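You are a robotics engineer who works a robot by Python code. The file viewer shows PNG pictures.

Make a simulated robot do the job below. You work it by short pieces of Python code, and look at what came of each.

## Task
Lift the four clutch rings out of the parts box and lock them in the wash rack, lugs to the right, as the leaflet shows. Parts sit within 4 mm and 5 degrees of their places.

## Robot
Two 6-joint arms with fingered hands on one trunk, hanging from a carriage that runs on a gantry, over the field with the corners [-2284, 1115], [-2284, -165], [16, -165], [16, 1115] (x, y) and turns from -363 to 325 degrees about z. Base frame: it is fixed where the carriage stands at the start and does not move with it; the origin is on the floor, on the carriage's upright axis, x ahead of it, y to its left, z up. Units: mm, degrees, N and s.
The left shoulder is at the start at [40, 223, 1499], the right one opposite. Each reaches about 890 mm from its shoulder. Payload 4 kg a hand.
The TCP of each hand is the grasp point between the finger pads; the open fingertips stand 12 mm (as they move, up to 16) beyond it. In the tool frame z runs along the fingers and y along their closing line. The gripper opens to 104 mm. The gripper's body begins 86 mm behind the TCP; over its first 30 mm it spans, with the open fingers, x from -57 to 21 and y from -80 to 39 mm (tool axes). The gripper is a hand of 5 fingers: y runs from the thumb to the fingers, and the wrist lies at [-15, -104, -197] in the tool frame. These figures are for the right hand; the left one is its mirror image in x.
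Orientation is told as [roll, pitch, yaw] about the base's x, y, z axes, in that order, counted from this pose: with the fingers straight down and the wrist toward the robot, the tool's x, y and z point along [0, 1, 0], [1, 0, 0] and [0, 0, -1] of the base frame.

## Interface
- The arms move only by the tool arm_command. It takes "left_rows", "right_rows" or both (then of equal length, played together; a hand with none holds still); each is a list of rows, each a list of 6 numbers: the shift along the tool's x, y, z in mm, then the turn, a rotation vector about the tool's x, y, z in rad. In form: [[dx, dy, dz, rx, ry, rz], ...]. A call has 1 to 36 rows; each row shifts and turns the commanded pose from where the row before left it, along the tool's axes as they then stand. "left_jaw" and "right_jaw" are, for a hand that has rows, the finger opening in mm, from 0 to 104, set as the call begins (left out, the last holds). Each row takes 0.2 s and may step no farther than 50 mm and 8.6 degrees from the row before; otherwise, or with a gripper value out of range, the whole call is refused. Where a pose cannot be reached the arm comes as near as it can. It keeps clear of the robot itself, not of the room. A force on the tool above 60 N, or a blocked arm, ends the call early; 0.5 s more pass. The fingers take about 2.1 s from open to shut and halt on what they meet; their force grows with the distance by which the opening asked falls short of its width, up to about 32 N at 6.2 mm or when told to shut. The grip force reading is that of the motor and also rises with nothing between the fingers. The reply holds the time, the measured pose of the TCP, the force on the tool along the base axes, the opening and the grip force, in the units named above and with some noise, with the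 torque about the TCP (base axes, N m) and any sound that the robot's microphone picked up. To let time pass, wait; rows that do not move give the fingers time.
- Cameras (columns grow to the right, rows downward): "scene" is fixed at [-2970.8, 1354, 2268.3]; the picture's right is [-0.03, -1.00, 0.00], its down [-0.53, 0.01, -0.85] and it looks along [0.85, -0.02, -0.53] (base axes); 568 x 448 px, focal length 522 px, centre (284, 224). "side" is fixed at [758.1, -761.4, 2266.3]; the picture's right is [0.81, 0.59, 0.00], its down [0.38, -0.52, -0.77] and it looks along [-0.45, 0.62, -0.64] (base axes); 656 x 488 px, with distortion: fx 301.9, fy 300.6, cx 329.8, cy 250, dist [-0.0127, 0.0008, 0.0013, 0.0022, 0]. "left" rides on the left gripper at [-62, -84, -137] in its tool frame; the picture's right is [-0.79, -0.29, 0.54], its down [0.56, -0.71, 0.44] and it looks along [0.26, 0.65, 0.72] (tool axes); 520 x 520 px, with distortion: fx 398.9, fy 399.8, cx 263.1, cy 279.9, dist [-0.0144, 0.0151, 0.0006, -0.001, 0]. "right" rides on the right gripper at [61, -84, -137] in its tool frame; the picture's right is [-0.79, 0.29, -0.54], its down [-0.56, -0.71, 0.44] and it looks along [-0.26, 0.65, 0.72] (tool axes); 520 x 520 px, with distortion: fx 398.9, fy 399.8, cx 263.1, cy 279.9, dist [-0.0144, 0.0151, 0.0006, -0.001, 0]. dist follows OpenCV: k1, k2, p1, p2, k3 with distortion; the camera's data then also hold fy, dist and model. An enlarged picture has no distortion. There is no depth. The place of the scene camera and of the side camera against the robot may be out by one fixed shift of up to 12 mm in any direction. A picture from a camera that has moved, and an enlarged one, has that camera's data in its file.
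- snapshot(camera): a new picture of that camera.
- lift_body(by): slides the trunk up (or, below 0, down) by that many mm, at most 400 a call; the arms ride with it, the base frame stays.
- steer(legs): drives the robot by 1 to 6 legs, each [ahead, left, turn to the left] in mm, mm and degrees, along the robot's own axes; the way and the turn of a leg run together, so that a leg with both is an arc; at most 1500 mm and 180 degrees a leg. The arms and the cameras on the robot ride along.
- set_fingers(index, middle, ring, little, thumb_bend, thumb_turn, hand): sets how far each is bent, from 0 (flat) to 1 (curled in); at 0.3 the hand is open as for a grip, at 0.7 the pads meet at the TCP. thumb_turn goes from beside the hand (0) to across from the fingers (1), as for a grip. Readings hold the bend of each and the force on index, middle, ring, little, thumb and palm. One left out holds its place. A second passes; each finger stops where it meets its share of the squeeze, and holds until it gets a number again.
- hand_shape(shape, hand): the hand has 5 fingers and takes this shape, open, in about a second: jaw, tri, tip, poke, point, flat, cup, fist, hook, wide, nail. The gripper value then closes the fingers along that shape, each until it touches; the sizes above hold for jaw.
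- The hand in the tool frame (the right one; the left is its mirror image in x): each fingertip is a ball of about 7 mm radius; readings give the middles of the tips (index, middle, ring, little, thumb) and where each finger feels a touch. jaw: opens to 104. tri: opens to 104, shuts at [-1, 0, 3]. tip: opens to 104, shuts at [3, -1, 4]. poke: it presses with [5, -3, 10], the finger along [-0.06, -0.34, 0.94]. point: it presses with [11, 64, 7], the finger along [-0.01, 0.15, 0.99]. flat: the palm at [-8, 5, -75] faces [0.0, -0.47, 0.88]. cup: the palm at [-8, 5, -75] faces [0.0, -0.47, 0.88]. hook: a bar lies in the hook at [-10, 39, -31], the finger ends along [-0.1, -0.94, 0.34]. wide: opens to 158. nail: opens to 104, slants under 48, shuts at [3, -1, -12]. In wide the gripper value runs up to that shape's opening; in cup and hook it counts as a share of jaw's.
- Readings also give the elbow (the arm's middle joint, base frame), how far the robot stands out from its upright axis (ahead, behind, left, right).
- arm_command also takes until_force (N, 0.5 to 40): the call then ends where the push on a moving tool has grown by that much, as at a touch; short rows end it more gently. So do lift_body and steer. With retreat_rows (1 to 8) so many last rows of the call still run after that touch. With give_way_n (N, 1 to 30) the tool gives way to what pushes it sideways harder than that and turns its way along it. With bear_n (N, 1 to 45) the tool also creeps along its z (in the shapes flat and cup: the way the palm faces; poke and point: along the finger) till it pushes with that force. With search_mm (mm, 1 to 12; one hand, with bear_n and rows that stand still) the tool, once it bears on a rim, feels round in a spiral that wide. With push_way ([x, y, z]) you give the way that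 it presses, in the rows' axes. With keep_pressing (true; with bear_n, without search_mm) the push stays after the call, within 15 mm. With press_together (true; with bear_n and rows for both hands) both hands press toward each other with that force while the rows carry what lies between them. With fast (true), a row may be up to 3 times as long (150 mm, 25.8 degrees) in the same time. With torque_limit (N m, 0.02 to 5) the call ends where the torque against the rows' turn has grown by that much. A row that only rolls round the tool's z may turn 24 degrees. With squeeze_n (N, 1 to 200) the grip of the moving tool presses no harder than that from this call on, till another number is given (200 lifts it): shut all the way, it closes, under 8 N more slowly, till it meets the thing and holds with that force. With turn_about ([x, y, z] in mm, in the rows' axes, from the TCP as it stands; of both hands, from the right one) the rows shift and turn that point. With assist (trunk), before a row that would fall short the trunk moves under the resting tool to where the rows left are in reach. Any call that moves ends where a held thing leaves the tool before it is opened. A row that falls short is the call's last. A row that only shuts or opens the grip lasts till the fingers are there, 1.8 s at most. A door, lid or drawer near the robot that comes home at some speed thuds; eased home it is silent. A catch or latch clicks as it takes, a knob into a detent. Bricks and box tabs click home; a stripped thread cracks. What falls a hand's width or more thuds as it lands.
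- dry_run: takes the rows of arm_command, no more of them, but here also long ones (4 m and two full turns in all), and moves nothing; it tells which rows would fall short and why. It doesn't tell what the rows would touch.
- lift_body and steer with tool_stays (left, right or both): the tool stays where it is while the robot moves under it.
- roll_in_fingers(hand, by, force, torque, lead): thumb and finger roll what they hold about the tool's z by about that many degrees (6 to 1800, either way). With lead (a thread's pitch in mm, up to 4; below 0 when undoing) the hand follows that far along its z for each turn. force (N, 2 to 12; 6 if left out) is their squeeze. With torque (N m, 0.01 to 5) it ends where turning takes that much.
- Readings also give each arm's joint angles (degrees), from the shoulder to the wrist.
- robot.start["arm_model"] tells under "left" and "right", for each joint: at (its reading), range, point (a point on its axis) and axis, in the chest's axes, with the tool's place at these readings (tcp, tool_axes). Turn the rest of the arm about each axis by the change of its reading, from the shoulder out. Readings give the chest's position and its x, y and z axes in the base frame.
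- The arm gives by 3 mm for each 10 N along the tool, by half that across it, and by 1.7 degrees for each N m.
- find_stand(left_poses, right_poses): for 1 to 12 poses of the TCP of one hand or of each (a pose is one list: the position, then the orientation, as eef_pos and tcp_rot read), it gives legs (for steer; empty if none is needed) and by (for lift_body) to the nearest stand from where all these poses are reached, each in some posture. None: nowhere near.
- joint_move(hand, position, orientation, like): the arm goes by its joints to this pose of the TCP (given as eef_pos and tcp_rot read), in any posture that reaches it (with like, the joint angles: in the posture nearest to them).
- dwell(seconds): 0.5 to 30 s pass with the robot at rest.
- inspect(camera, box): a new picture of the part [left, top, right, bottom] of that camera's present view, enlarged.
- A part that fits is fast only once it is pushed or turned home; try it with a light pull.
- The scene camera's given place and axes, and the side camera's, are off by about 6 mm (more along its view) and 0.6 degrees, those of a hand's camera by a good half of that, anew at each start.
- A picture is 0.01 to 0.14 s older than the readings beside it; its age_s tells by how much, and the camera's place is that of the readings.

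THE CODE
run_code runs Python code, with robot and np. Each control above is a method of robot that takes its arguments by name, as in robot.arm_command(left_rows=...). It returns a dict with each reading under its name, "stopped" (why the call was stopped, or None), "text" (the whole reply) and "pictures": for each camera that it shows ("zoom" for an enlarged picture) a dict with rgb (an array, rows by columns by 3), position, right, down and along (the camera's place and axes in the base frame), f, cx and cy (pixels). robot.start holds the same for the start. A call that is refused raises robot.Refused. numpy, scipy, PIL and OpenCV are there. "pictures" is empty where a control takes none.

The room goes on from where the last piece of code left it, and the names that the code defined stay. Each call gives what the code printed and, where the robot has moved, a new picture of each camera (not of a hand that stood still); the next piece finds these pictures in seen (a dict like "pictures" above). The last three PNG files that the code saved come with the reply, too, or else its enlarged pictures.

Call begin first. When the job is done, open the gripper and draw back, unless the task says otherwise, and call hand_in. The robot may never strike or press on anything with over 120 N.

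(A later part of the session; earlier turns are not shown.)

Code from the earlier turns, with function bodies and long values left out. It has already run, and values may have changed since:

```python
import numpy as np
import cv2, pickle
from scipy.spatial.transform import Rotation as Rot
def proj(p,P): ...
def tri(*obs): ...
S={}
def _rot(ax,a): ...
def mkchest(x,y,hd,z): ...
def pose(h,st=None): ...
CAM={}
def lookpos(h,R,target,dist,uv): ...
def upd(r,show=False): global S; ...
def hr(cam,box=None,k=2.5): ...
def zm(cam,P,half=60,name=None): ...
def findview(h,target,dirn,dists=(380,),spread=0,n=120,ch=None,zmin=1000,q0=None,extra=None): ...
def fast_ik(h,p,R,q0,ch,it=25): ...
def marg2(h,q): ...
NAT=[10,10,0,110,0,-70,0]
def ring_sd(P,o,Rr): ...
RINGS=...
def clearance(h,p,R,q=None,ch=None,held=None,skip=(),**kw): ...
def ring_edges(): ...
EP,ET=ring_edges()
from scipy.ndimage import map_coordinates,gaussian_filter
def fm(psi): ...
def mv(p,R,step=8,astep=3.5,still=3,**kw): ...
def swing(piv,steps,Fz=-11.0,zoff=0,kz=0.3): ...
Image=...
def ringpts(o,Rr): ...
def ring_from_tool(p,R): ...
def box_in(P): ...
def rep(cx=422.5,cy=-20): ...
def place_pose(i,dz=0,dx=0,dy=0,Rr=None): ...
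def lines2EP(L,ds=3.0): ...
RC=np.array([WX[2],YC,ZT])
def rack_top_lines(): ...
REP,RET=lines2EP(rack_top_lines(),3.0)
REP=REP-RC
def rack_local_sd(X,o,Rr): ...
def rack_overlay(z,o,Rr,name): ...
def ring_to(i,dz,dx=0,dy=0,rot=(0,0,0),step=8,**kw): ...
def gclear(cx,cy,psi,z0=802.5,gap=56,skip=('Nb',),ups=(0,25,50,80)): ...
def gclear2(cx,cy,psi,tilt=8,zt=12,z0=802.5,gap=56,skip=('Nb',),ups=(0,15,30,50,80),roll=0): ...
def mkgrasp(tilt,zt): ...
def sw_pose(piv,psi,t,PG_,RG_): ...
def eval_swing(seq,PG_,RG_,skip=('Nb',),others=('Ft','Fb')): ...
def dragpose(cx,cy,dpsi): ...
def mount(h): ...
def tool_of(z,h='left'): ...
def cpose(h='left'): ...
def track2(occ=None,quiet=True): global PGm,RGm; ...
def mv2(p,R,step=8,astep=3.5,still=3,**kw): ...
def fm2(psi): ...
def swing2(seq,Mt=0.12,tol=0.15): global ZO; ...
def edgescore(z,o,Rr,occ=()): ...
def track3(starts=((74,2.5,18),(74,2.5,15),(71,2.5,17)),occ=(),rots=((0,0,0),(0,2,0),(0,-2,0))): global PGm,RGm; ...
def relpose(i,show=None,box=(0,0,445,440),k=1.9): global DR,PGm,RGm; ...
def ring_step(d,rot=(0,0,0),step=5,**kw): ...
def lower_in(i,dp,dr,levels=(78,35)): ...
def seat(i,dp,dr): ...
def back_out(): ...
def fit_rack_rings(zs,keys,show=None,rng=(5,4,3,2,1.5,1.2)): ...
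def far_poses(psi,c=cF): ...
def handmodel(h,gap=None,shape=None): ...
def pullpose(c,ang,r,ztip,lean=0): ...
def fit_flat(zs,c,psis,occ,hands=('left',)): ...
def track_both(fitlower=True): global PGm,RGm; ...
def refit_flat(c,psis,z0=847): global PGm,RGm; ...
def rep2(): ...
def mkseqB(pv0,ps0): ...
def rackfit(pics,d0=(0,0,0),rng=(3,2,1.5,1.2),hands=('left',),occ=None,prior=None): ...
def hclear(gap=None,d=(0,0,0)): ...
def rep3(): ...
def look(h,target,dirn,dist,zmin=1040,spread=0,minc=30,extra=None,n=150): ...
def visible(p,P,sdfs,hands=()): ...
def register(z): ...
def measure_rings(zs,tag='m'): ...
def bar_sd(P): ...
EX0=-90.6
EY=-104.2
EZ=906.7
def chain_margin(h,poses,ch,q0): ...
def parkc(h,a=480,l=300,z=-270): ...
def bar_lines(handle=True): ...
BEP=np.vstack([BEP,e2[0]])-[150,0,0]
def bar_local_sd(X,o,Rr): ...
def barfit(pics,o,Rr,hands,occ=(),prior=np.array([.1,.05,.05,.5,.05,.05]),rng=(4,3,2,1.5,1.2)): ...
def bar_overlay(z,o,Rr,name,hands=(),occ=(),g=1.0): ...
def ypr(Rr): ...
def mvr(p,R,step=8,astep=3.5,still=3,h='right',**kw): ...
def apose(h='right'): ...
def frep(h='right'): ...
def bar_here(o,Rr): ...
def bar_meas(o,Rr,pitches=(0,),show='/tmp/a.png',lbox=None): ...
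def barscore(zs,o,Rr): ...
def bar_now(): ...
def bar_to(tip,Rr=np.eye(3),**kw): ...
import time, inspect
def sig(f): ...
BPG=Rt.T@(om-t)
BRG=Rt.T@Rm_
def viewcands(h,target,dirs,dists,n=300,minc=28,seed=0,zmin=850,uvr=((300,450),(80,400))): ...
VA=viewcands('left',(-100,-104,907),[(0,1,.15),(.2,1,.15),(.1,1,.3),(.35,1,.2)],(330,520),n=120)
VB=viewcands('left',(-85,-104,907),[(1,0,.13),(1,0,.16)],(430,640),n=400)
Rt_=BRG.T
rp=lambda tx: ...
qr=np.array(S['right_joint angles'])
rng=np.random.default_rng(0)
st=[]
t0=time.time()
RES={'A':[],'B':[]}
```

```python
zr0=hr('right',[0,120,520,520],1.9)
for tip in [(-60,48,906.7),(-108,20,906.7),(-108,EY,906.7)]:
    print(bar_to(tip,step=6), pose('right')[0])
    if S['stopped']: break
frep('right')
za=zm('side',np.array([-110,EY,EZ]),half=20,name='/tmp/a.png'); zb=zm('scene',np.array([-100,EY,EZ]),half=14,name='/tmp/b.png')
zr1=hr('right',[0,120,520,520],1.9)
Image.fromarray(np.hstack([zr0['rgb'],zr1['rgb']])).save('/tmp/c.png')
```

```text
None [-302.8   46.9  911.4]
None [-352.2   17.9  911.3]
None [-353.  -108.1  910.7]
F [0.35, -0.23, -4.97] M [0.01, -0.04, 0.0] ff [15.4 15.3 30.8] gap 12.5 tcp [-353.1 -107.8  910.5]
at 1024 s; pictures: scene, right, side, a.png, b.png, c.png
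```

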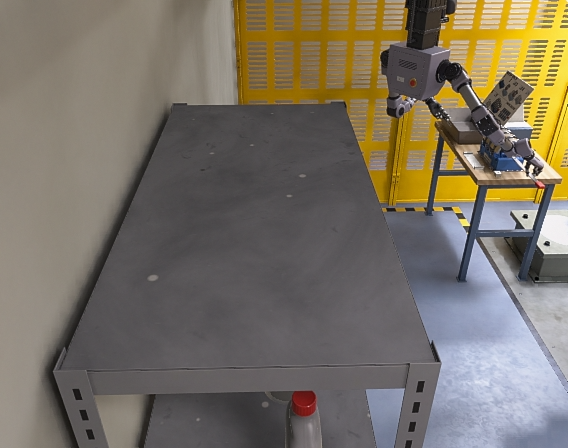

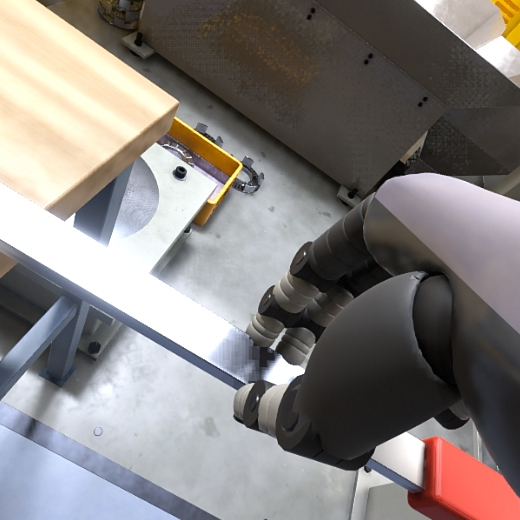

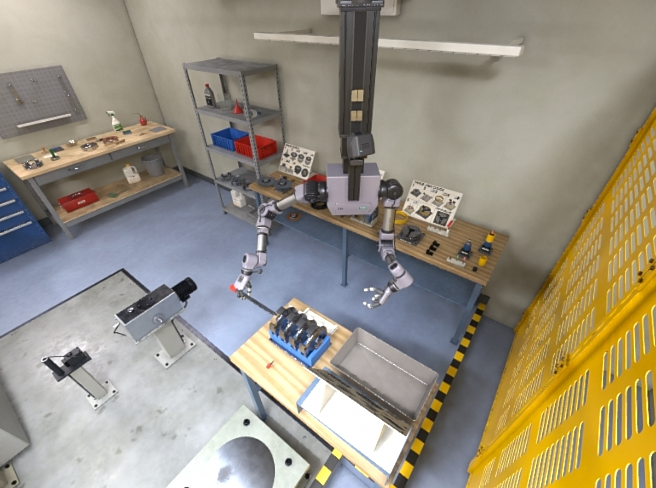

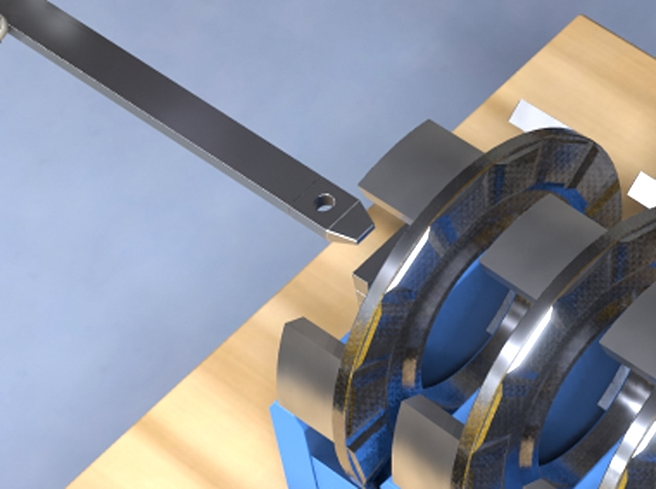

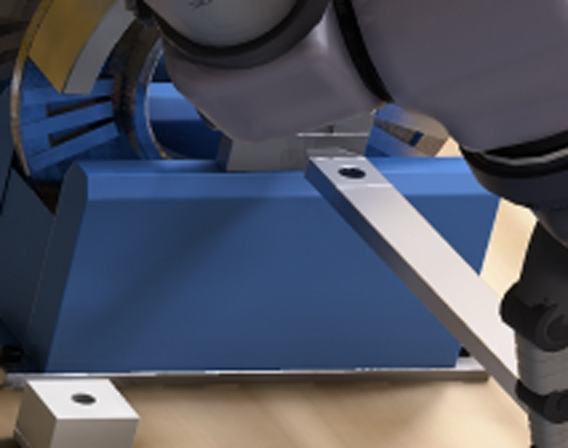

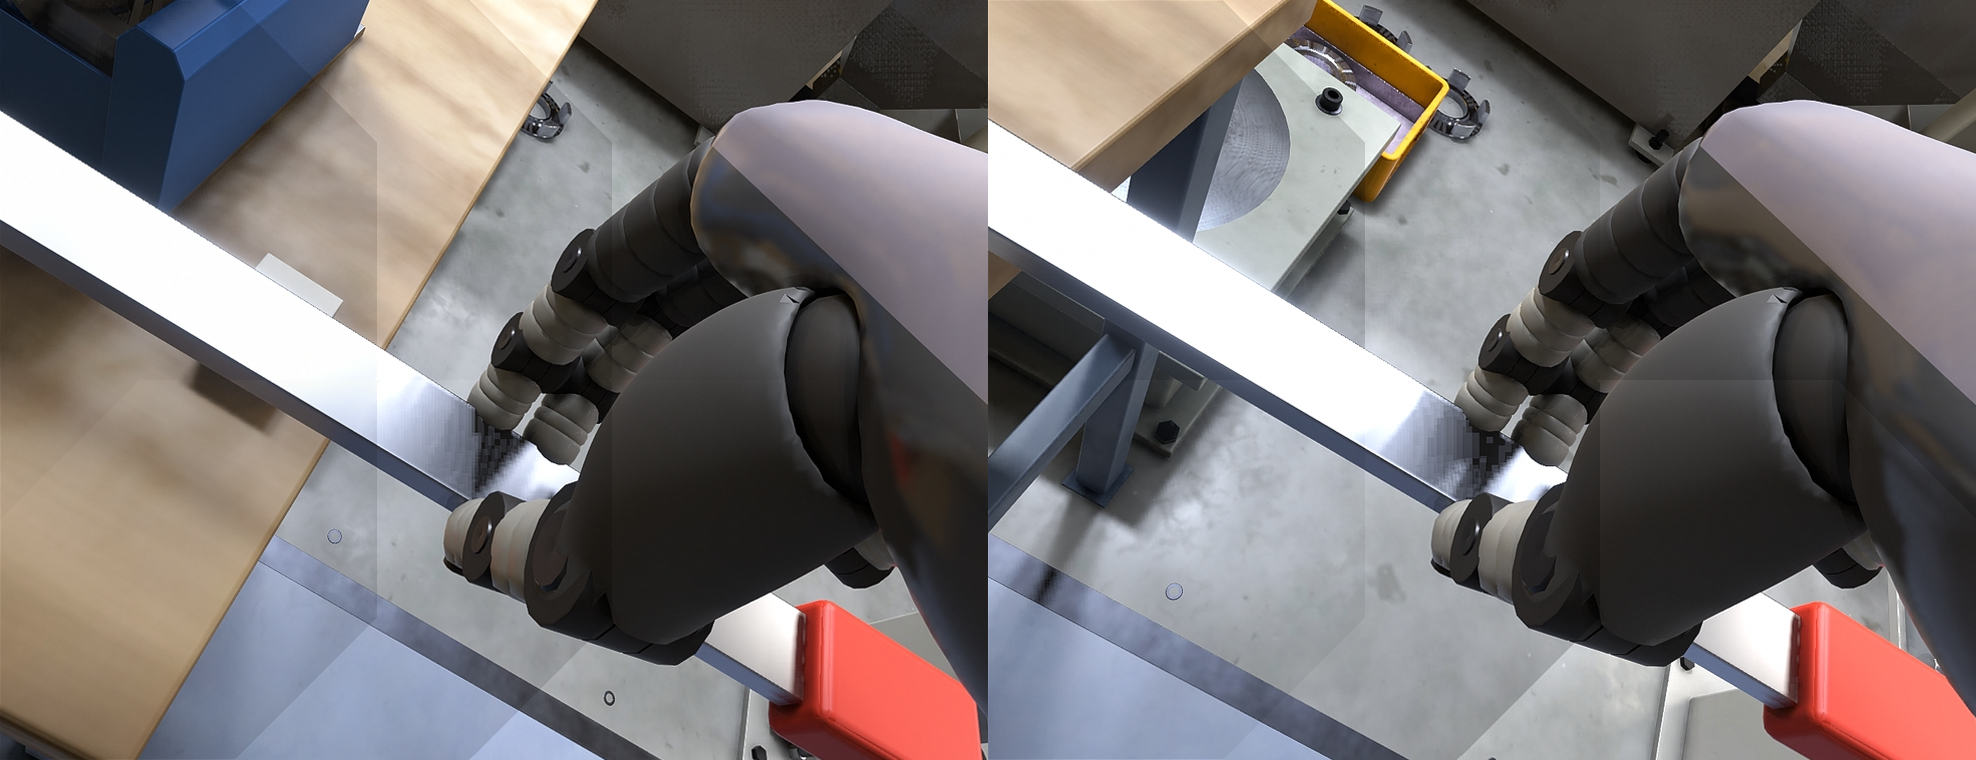

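```python
DRv=np.array([2.2,1.6,0.5])
def ov_all(z,bar=None,name=None,k=2,hands=('right',),extra=None):
    im=cv2.resize(z['rgb'],None,fx=k,fy=k,interpolation=cv2.INTER_CUBIC)
    occ=[lambda X,o=o,R=R:ring_sd(X,o,R) for o,R in RINGS.values()]+[lambda X:rack_local_sd(X,RC+DRv,np.eye(3))]
    if bar: occ.append(lambda X:bar_local_sd(X,*bar))
    sets=[(REP+RC+DRv,(255,255,0))]+[(EP@R.T+o,(0,255,255)) for o,R in RINGS.values()]+([(BEP@bar[1].T+bar[0],(0,255,0))] if bar else [])
    for P,col in sets:
        ok=visible(z,P,occ,hands)
        for u,v in proj(z,P[ok]): 
            if abs(u)<5000 and abs(v)<5000: cv2.circle(im,(int(round(((u+.5)*k-.5)*16)),int(round(((v+.5)*k-.5)*16))),22,col,-1,cv2.LINE_AA,4)
    sl=np.array([[EX0,EY+a*11.65,EZ+b*4.6] for a,b in[(-1,-1),(1,-1),(1,1),(-1,1)]])
    for dx in (0,285.2): cv2.polylines(im,[np.round(((proj(z,sl+[dx,0,0])+.5)*k-.5)*16).astype(np.int32)],True,(255,0,0),1,cv2.LINE_AA,4)
    if name: Image.fromarray(im).save(name)
    return im
b0=bar_now()
ov_all(za,b0,'/tmp/a.png'); ov_all(zb,b0,'/tmp/b.png');
```

```text
at 1024 s; pictures: a.png, b.png
```

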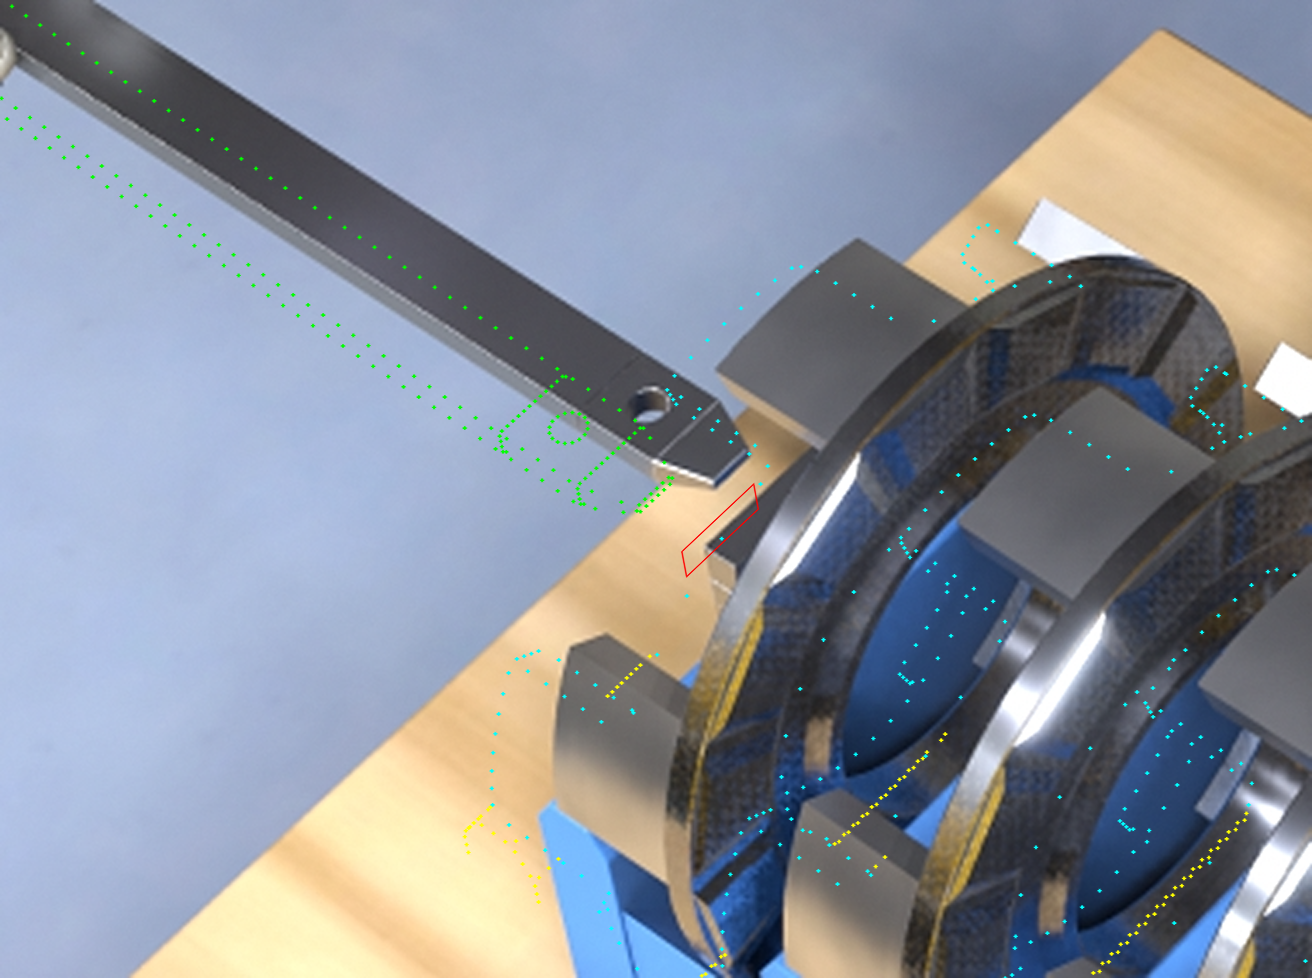

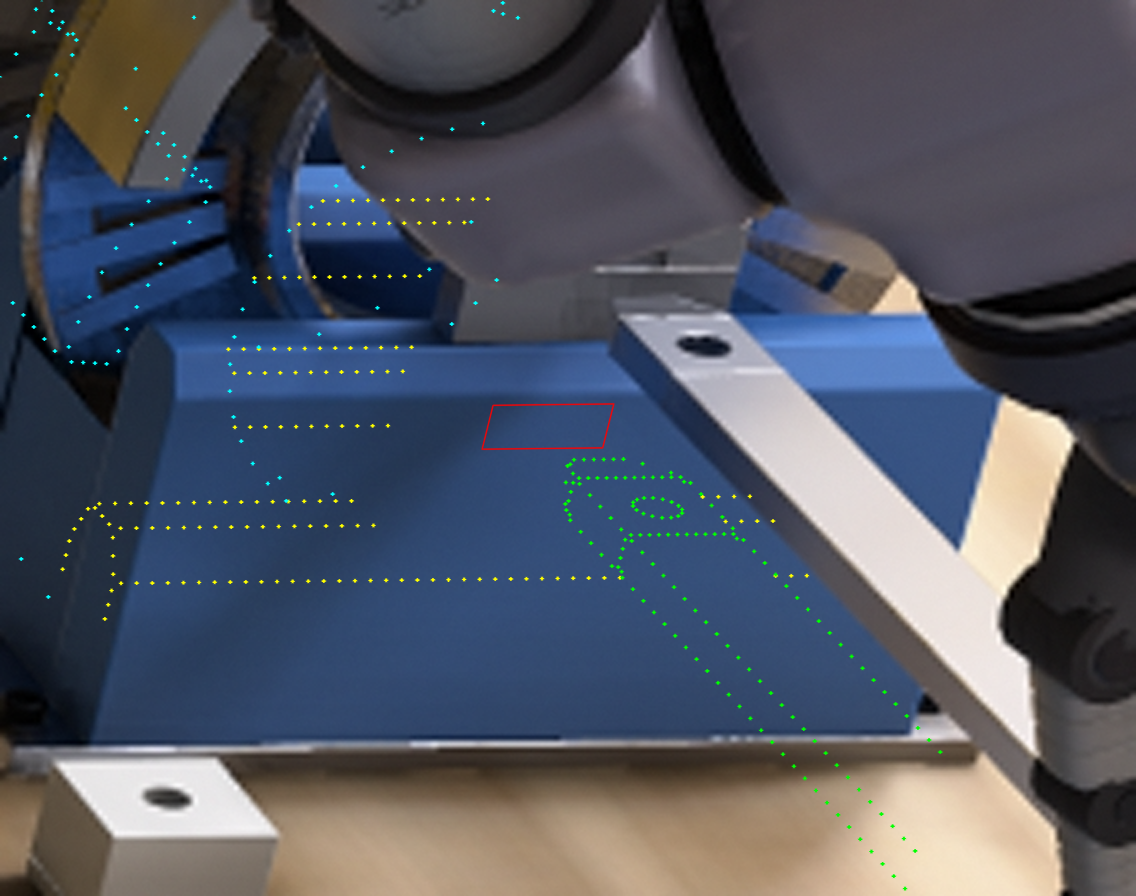

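```python
def reg2d(z,guess,rad=14,rings=True,hands=('right',),occ_extra=()):
    g=gaussian_filter(np.log(z['rgb'].astype(float).mean(2)+25),1.0)
    occ=[lambda X,o=o,R=R:ring_sd(X,o,R) for o,R in RINGS.values()]+[lambda X:rack_local_sd(X,RC+DRv,np.eye(3))]+list(occ_extra)
    P=[REP+RC+DRv]; T=[RET]
    if rings:
        for o,R in RINGS.values(): P.append(EP@R.T+o); T.append(ET@R.T)
    P=np.vstack(P); T=np.vstack(T); ok=visible(z,P,occ,hands); P=P[ok]; T=T[ok]
    uv=proj(z,P); tt=proj(z,P+T)-uv; tt/=np.linalg.norm(tt,axis=1)[:,None]; n=np.c_[-tt[:,1],tt[:,0]]
    def sc(d):
        X=uv+d; a=map_coordinates(g,[(X+1.2*n)[:,1],(X+1.2*n)[:,0]],order=1,cval=np.nan)-map_coordinates(g,[(X-1.2*n)[:,1],(X-1.2*n)[:,0]],order=1,cval=np.nan)
        return np.nanmean(np.minimum(np.abs(a),0.25))
    best=max(((sc(np.array(guess)+[i,j]),i,j) for i in range(-rad,rad+1) for j in range(-rad,rad+1)))
    d=np.array(guess,float)+best[1:]
    best=max(((sc(d+[i,j]),i,j) for i in np.arange(-1,1.1,.25) for j in np.arange(-1,1.1,.25))); d=d+best[1:]
    q=dict(z); q['cx']=z['cx']+d[0]; q['cy']=z['cy']+d[1]; print('shift',d,round(best[0],3),len(uv)); return q
za2=reg2d(za,(34,-8),rad=16); zb2=reg2d(zb,(31,-90),rad=6,rings=False)
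ov_all(za2,b0,'/tmp/a.png'); ov_all(zb2,b0,'/tmp/b.png')
print(tri((za2,649/2,404/2),(zb2,704/2,346/2)), b0[0]+b0[1]@[152.7,0,3.8])
```

```text
shift [34.5 -8.5] 0.101 957
shift [ 29.75 -91.5 ] 0.115 208
(array([-137.7, -102.6,  907.7]), [1.2, 1.2]) [-136.13 -106.01  911.13]
at 1024 s; pictures: a.png, b.png
```

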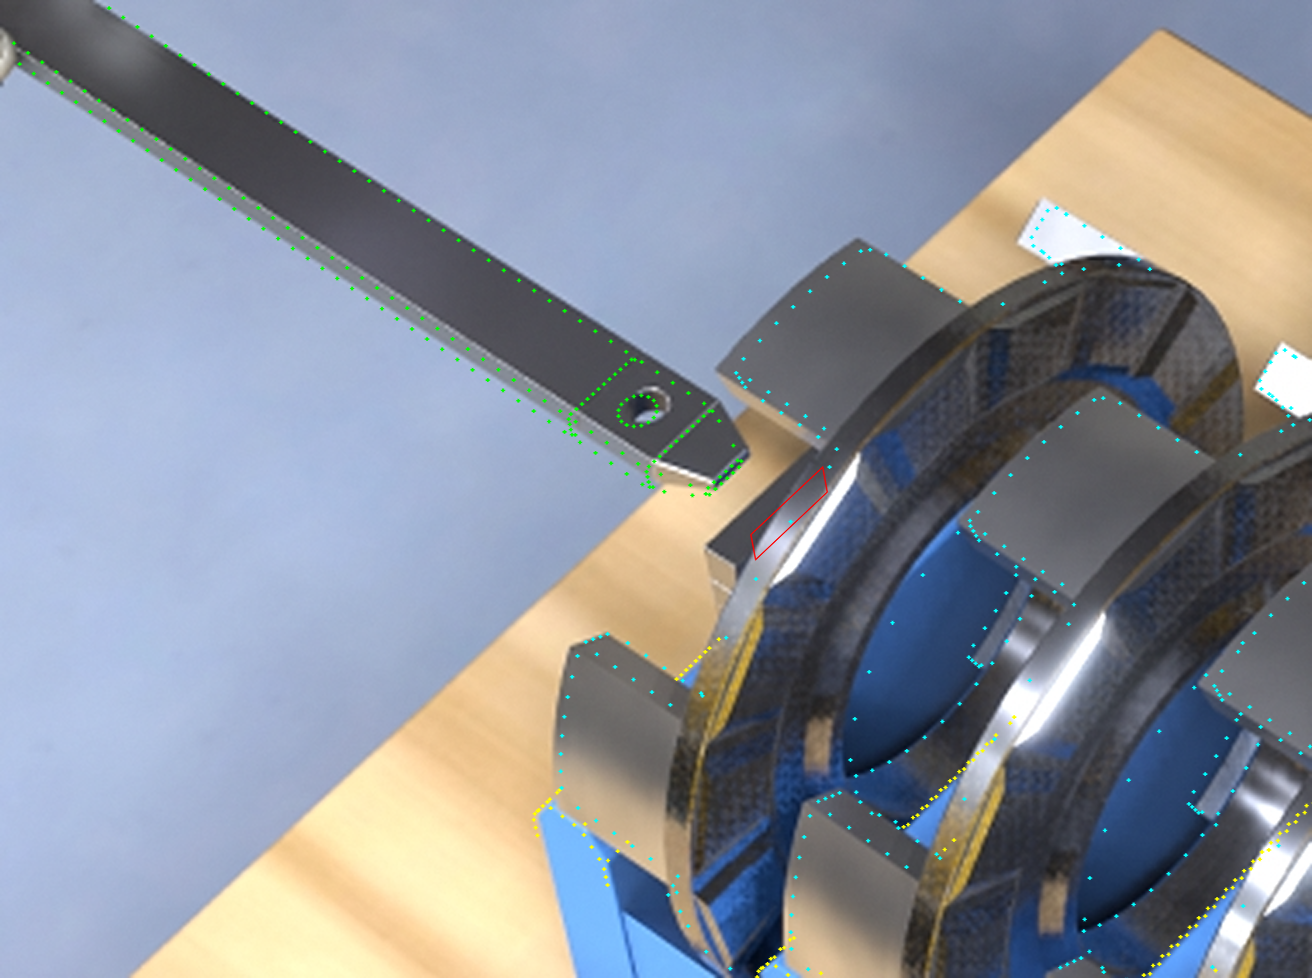

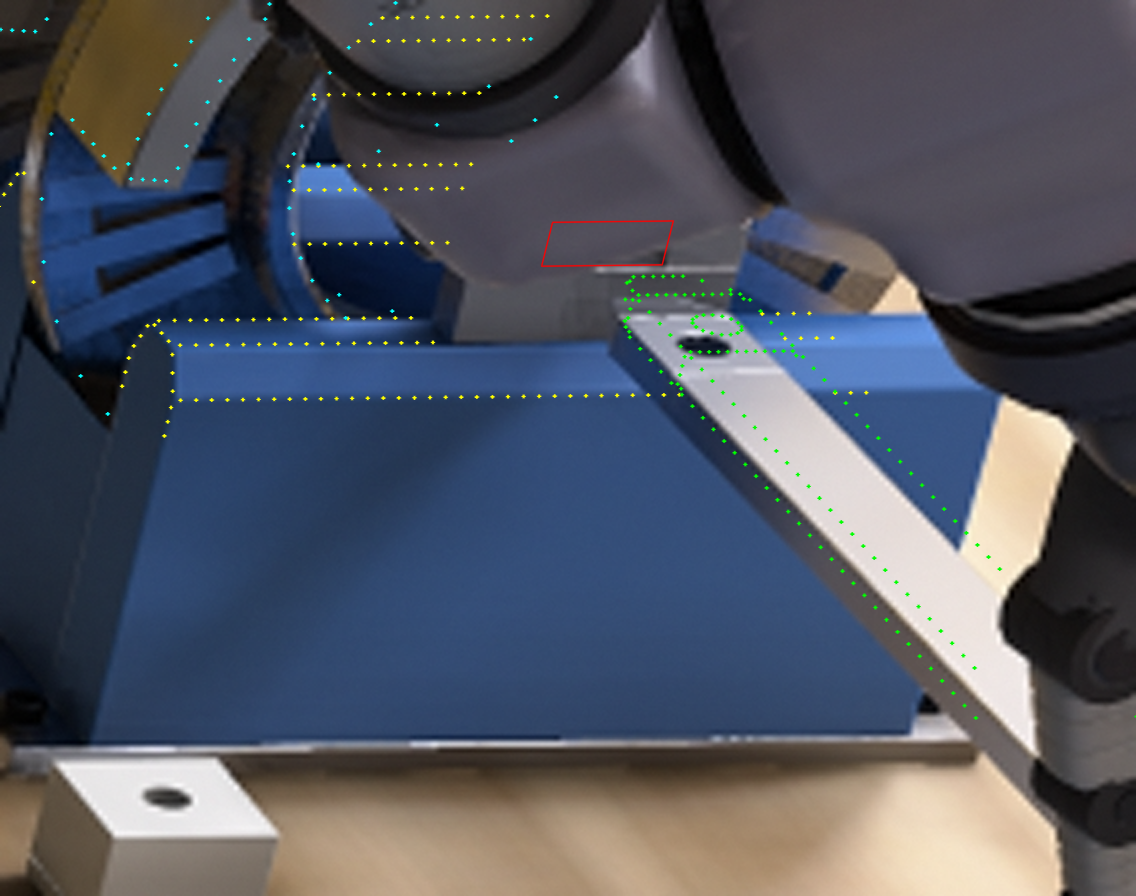

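```python
def bar3(o,Rr,zs=None,show=True):
    global za2,zb2,zr1
    if zs is None:
        a=zm('side',np.array([-110,EY,EZ]),half=20); b=zm('scene',np.array([-100,EY,EZ]),half=14); zr1=hr('right',[0,120,520,520],1.9)
        for z in (a,b): z.setdefault('cam','x')
        za2=reg2d(a,(34,-8),rad=4); zb2=reg2d(b,(30,-91),rad=4,rings=False)
    occ=[lambda X,o=o_,R=R_:ring_sd(X,o,R) for o_,R_ in RINGS.values()]
    o2,R2=barfit([za2,zb2,zr1],o,Rr,('right',),occ=occ,prior=np.array([.05,.05,.05,.3,.03,.03]),rng=(4,3,2,1.5,1.5))
    t,Rt=apose(); print('bar',o2.round(1),ypr(R2),'tip',(o2+R2@[179.5,0,0]).round(1),'grip at',(R2.T@(t+Rt@[0,0,3.5]-o2)+[150,0,0]).round(1))
    if show:
        a=ov_all(za2,(o2,R2),k=1.5); b=ov_all(zb2,(o2,R2),k=1.5); H_=max(a.shape[0],b.shape[0]); pad=lambda im:np.pad(im,((0,H_-im.shape[0]),(0,0),(0,0)))
        Image.fromarray(np.hstack([pad(a),pad(b)])).save('/tmp/a.png'); bar_overlay(zr1,o2,R2,'/tmp/b.png',('right',),g=0.8)
    return o2,R2
b1=bar3(b0[0]+[-1,2.5,-2],b0[1],zs=1)
t,Rt=apose(); BPG=Rt.T@(b1[0]-t); BRG=Rt.T@b1[1]
```

```text
edgefit n 392 inlier 0.84
bar [-290.6 -104.8  905.7] [-2.98  0.48  0.89] tip [-111.2 -102.1  904.2] grip at [87.8 -2.1  0.6]
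at 1024 s; pictures: a.png, b.png
```

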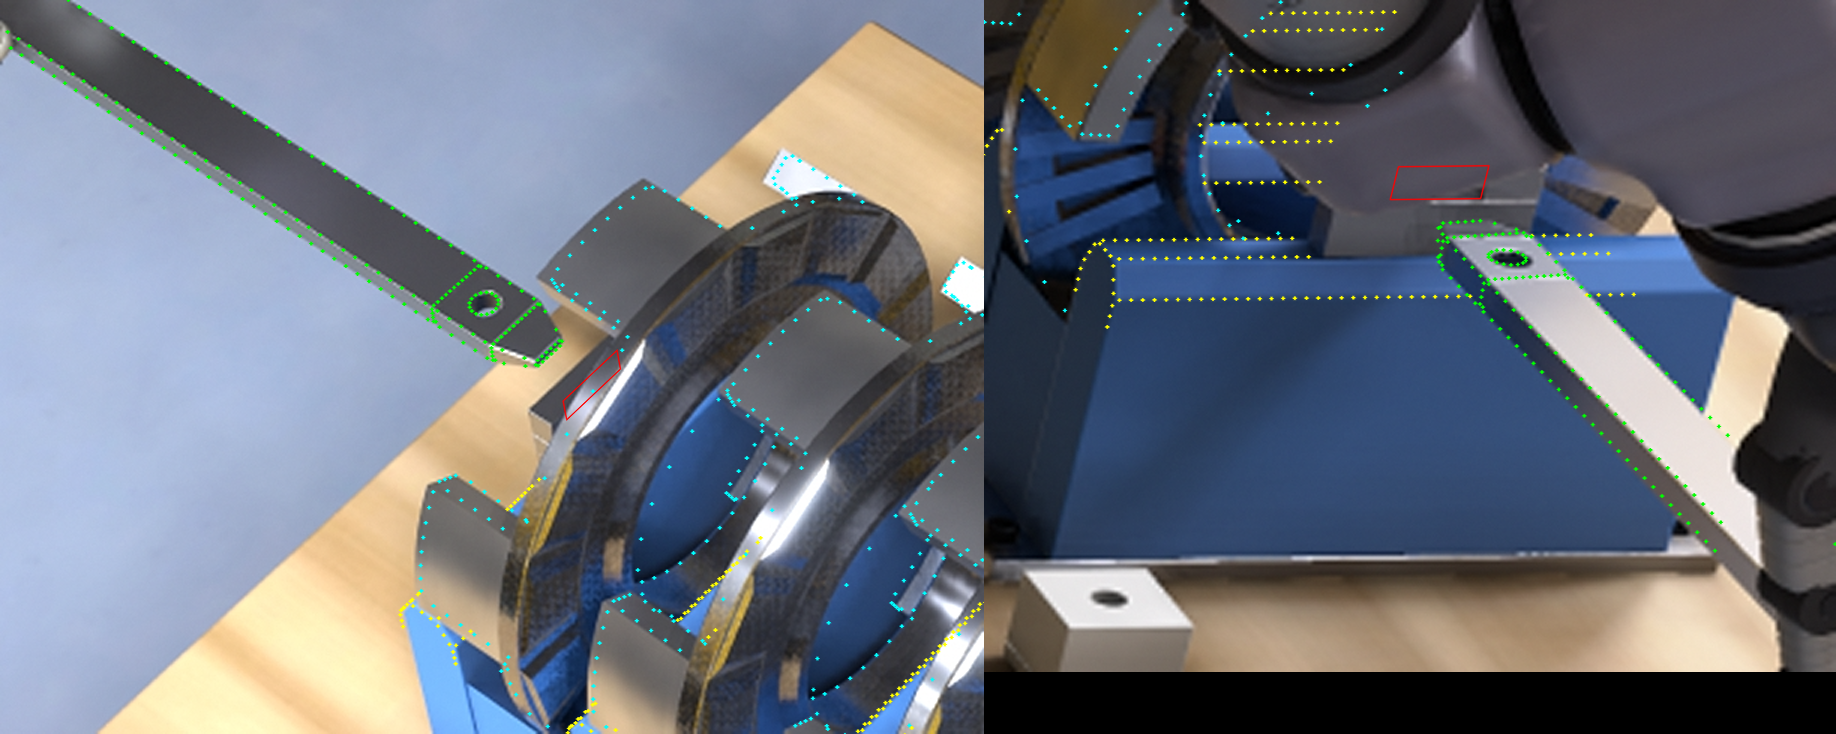

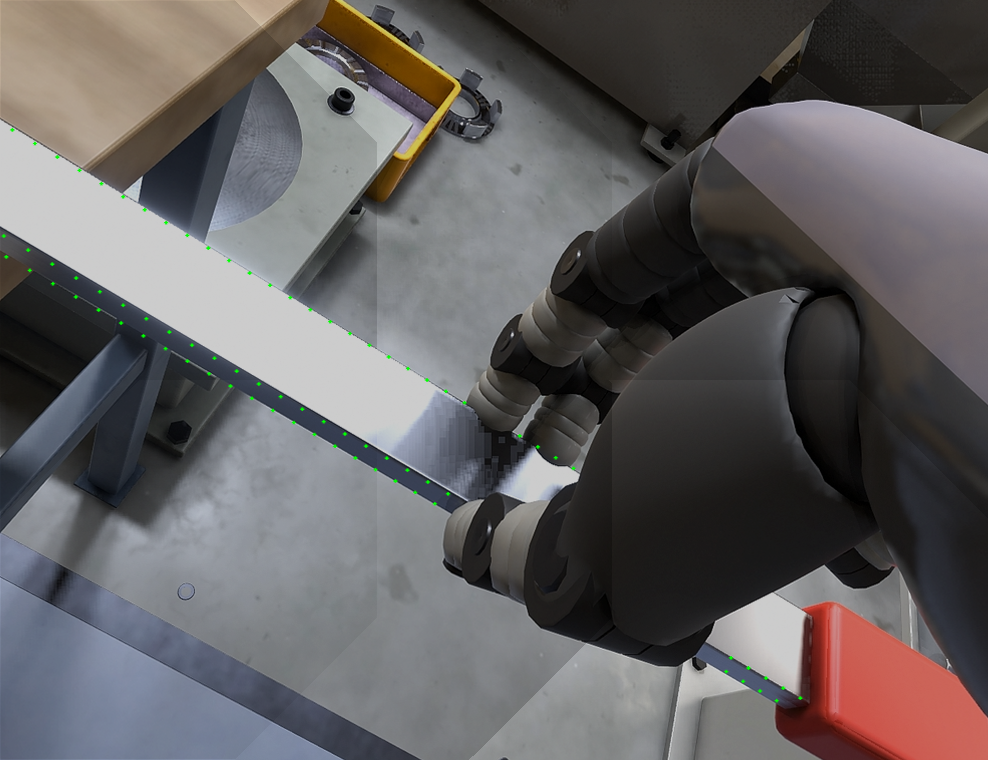

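```python
RBT=_rot([1,0,0],-2)
print(bar_to([-98,EY,EZ],RBT,step=3)); frep('right')
b2=bar3(*bar_now())
```

```text
None
F [-0.26, 0.35, -4.42] M [-0.02, -0.01, 0.01] ff [15.4 15.4 30.7] gap 12.5 tcp [-339.6 -105.1  910.6]
shift [34.5 -8.5] 0.101 957
shift [ 28.25 -91.25] 0.121 207
edgefit n 387 inlier 0.88
bar [-278.1 -102.7  906.4] [-0.73 -0.4   0.2 ] tip [ -98.6 -102.1  907.7] grip at [88.9 -2.1  1. ]
at 1025 s; pictures: scene, right, side, a.png, b.png
```

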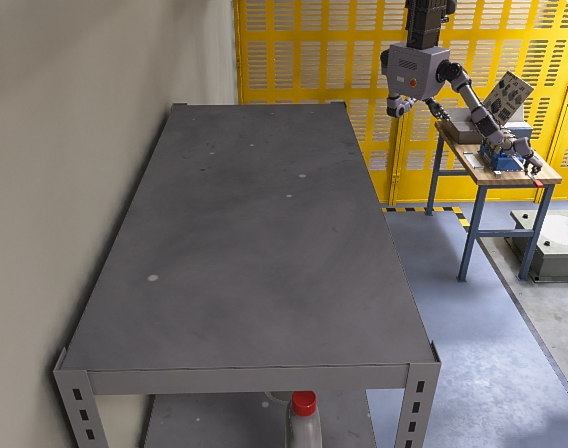

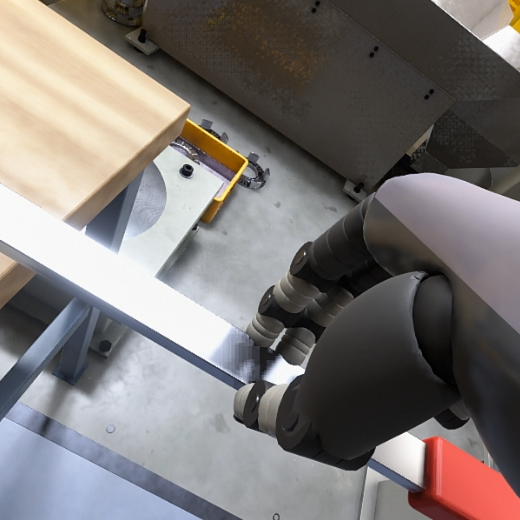

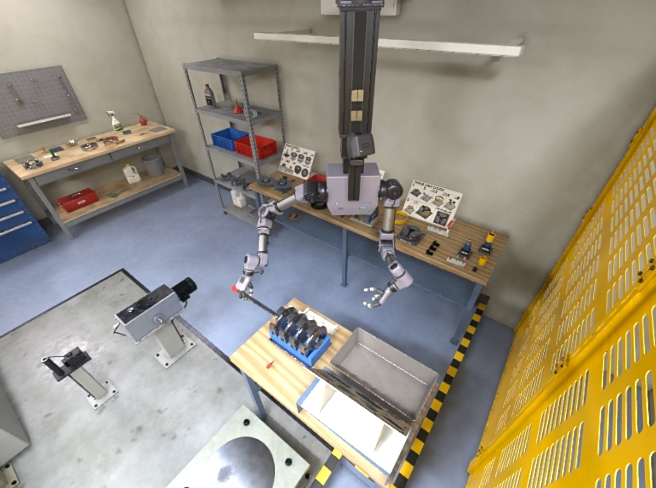

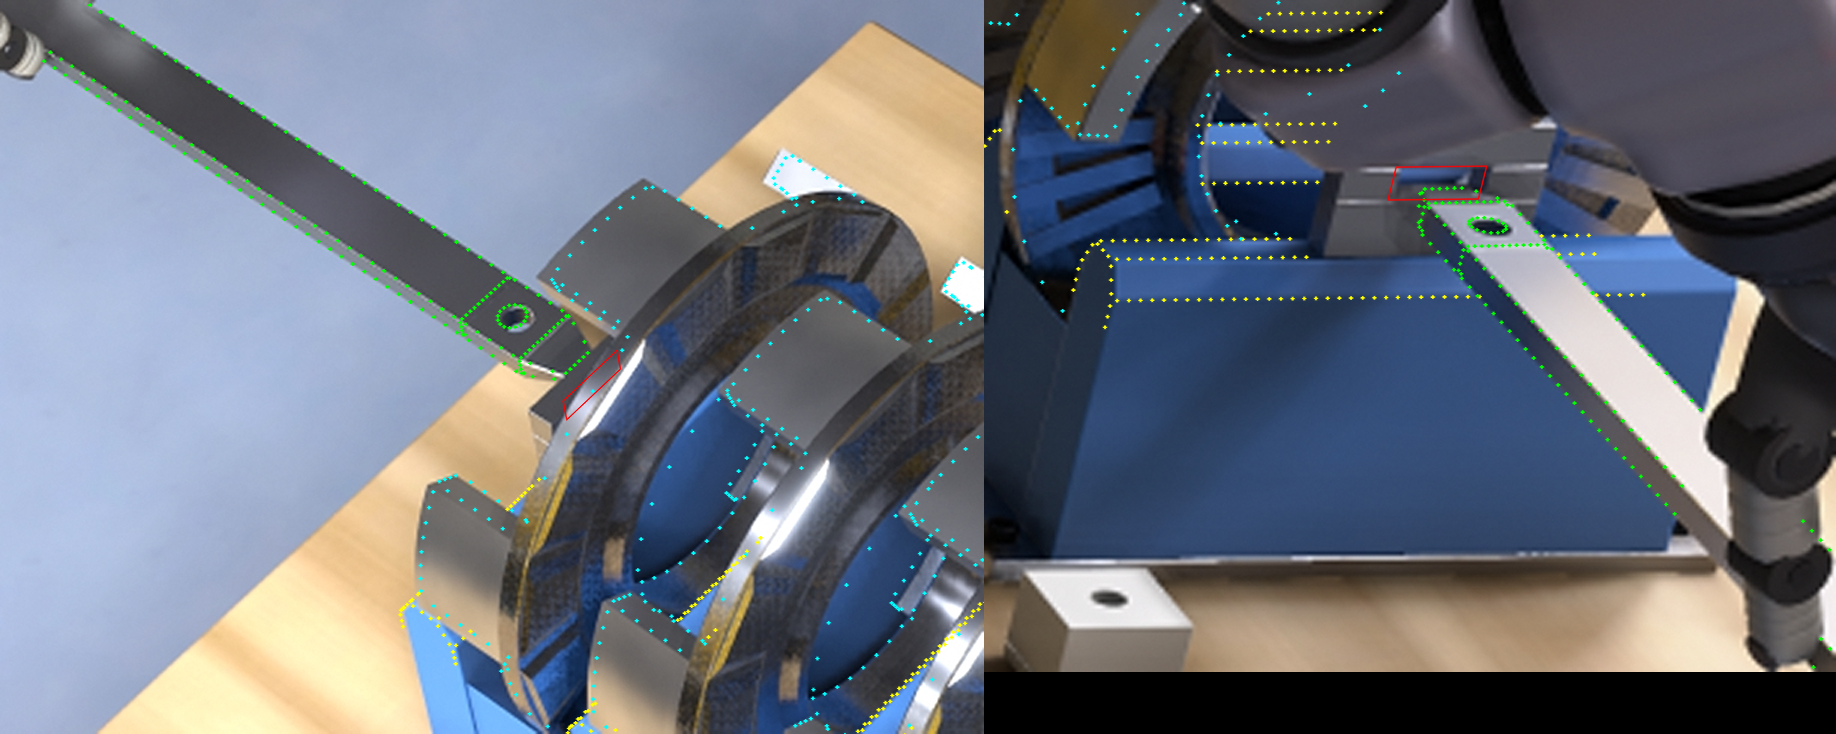

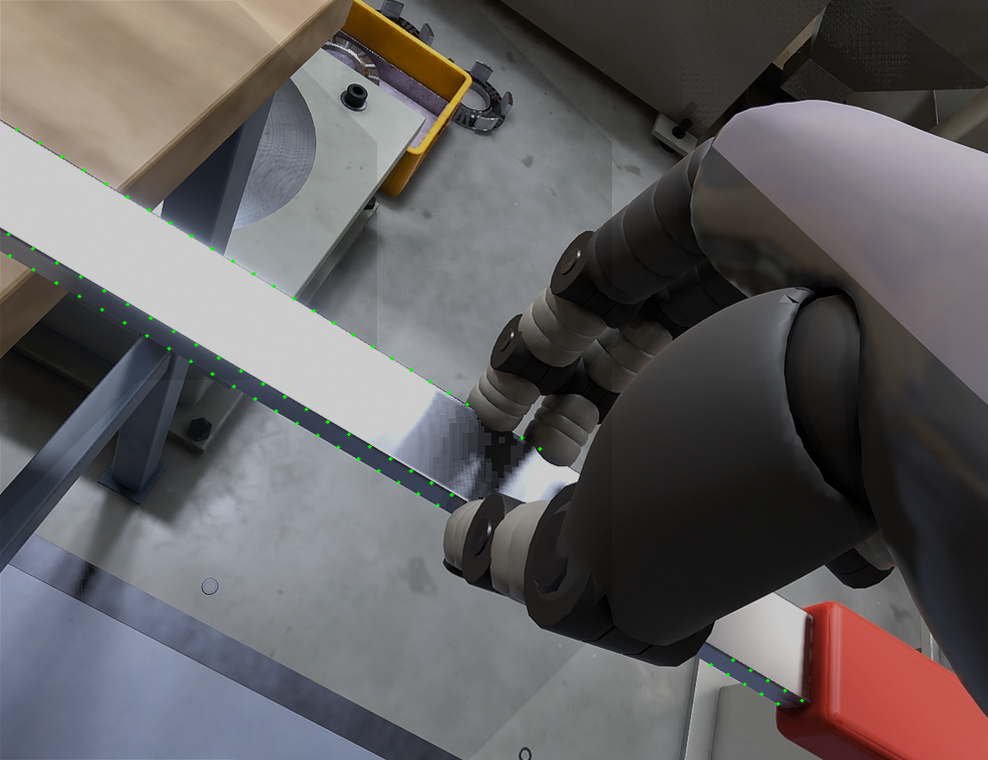

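```python
def rel(d,step=4,h='right',still=2,**kw):
    d=np.array(d,float); Rt=apose(h)[1]; n=max(1,int(np.ceil(np.linalg.norm(d)/step))); r=(Rt.T@d/n).tolist()+[0,0,0]
    upd(robot.arm_command(**{h+'_rows':[r]*n+[[0.]*6]*still},**kw)); return S['stopped']
t,Rt=apose(); BPG=Rt.T@(b2[0]-t); BRG=Rt.T@b2[1]
rel([0,-1.7,-0.7]); print(rel([45,0,0],step=3,until_force=3.5)); frep('right')
b3=bar3(*bar_now())
```

```text
None
F [0.26, 0.17, -4.4] M [-0.02, 0.01, 0.05] ff [15.5 14.7 30.2] gap 12.5 tcp [-293.9 -106.9  910.7]
shift [31.75 -6.5 ] 0.101 957
shift [ 29.  -91.5] 0.121 210
edgefit n 369 inlier 0.72
bar [-232.  -104.   907.2] [-1.96 -0.23  0.13] tip [ -52.5 -103.5  907.9] grip at [88.5 -2.8  0.1]
at 1030 s; pictures: scene, right, side, a.png, b.png
```

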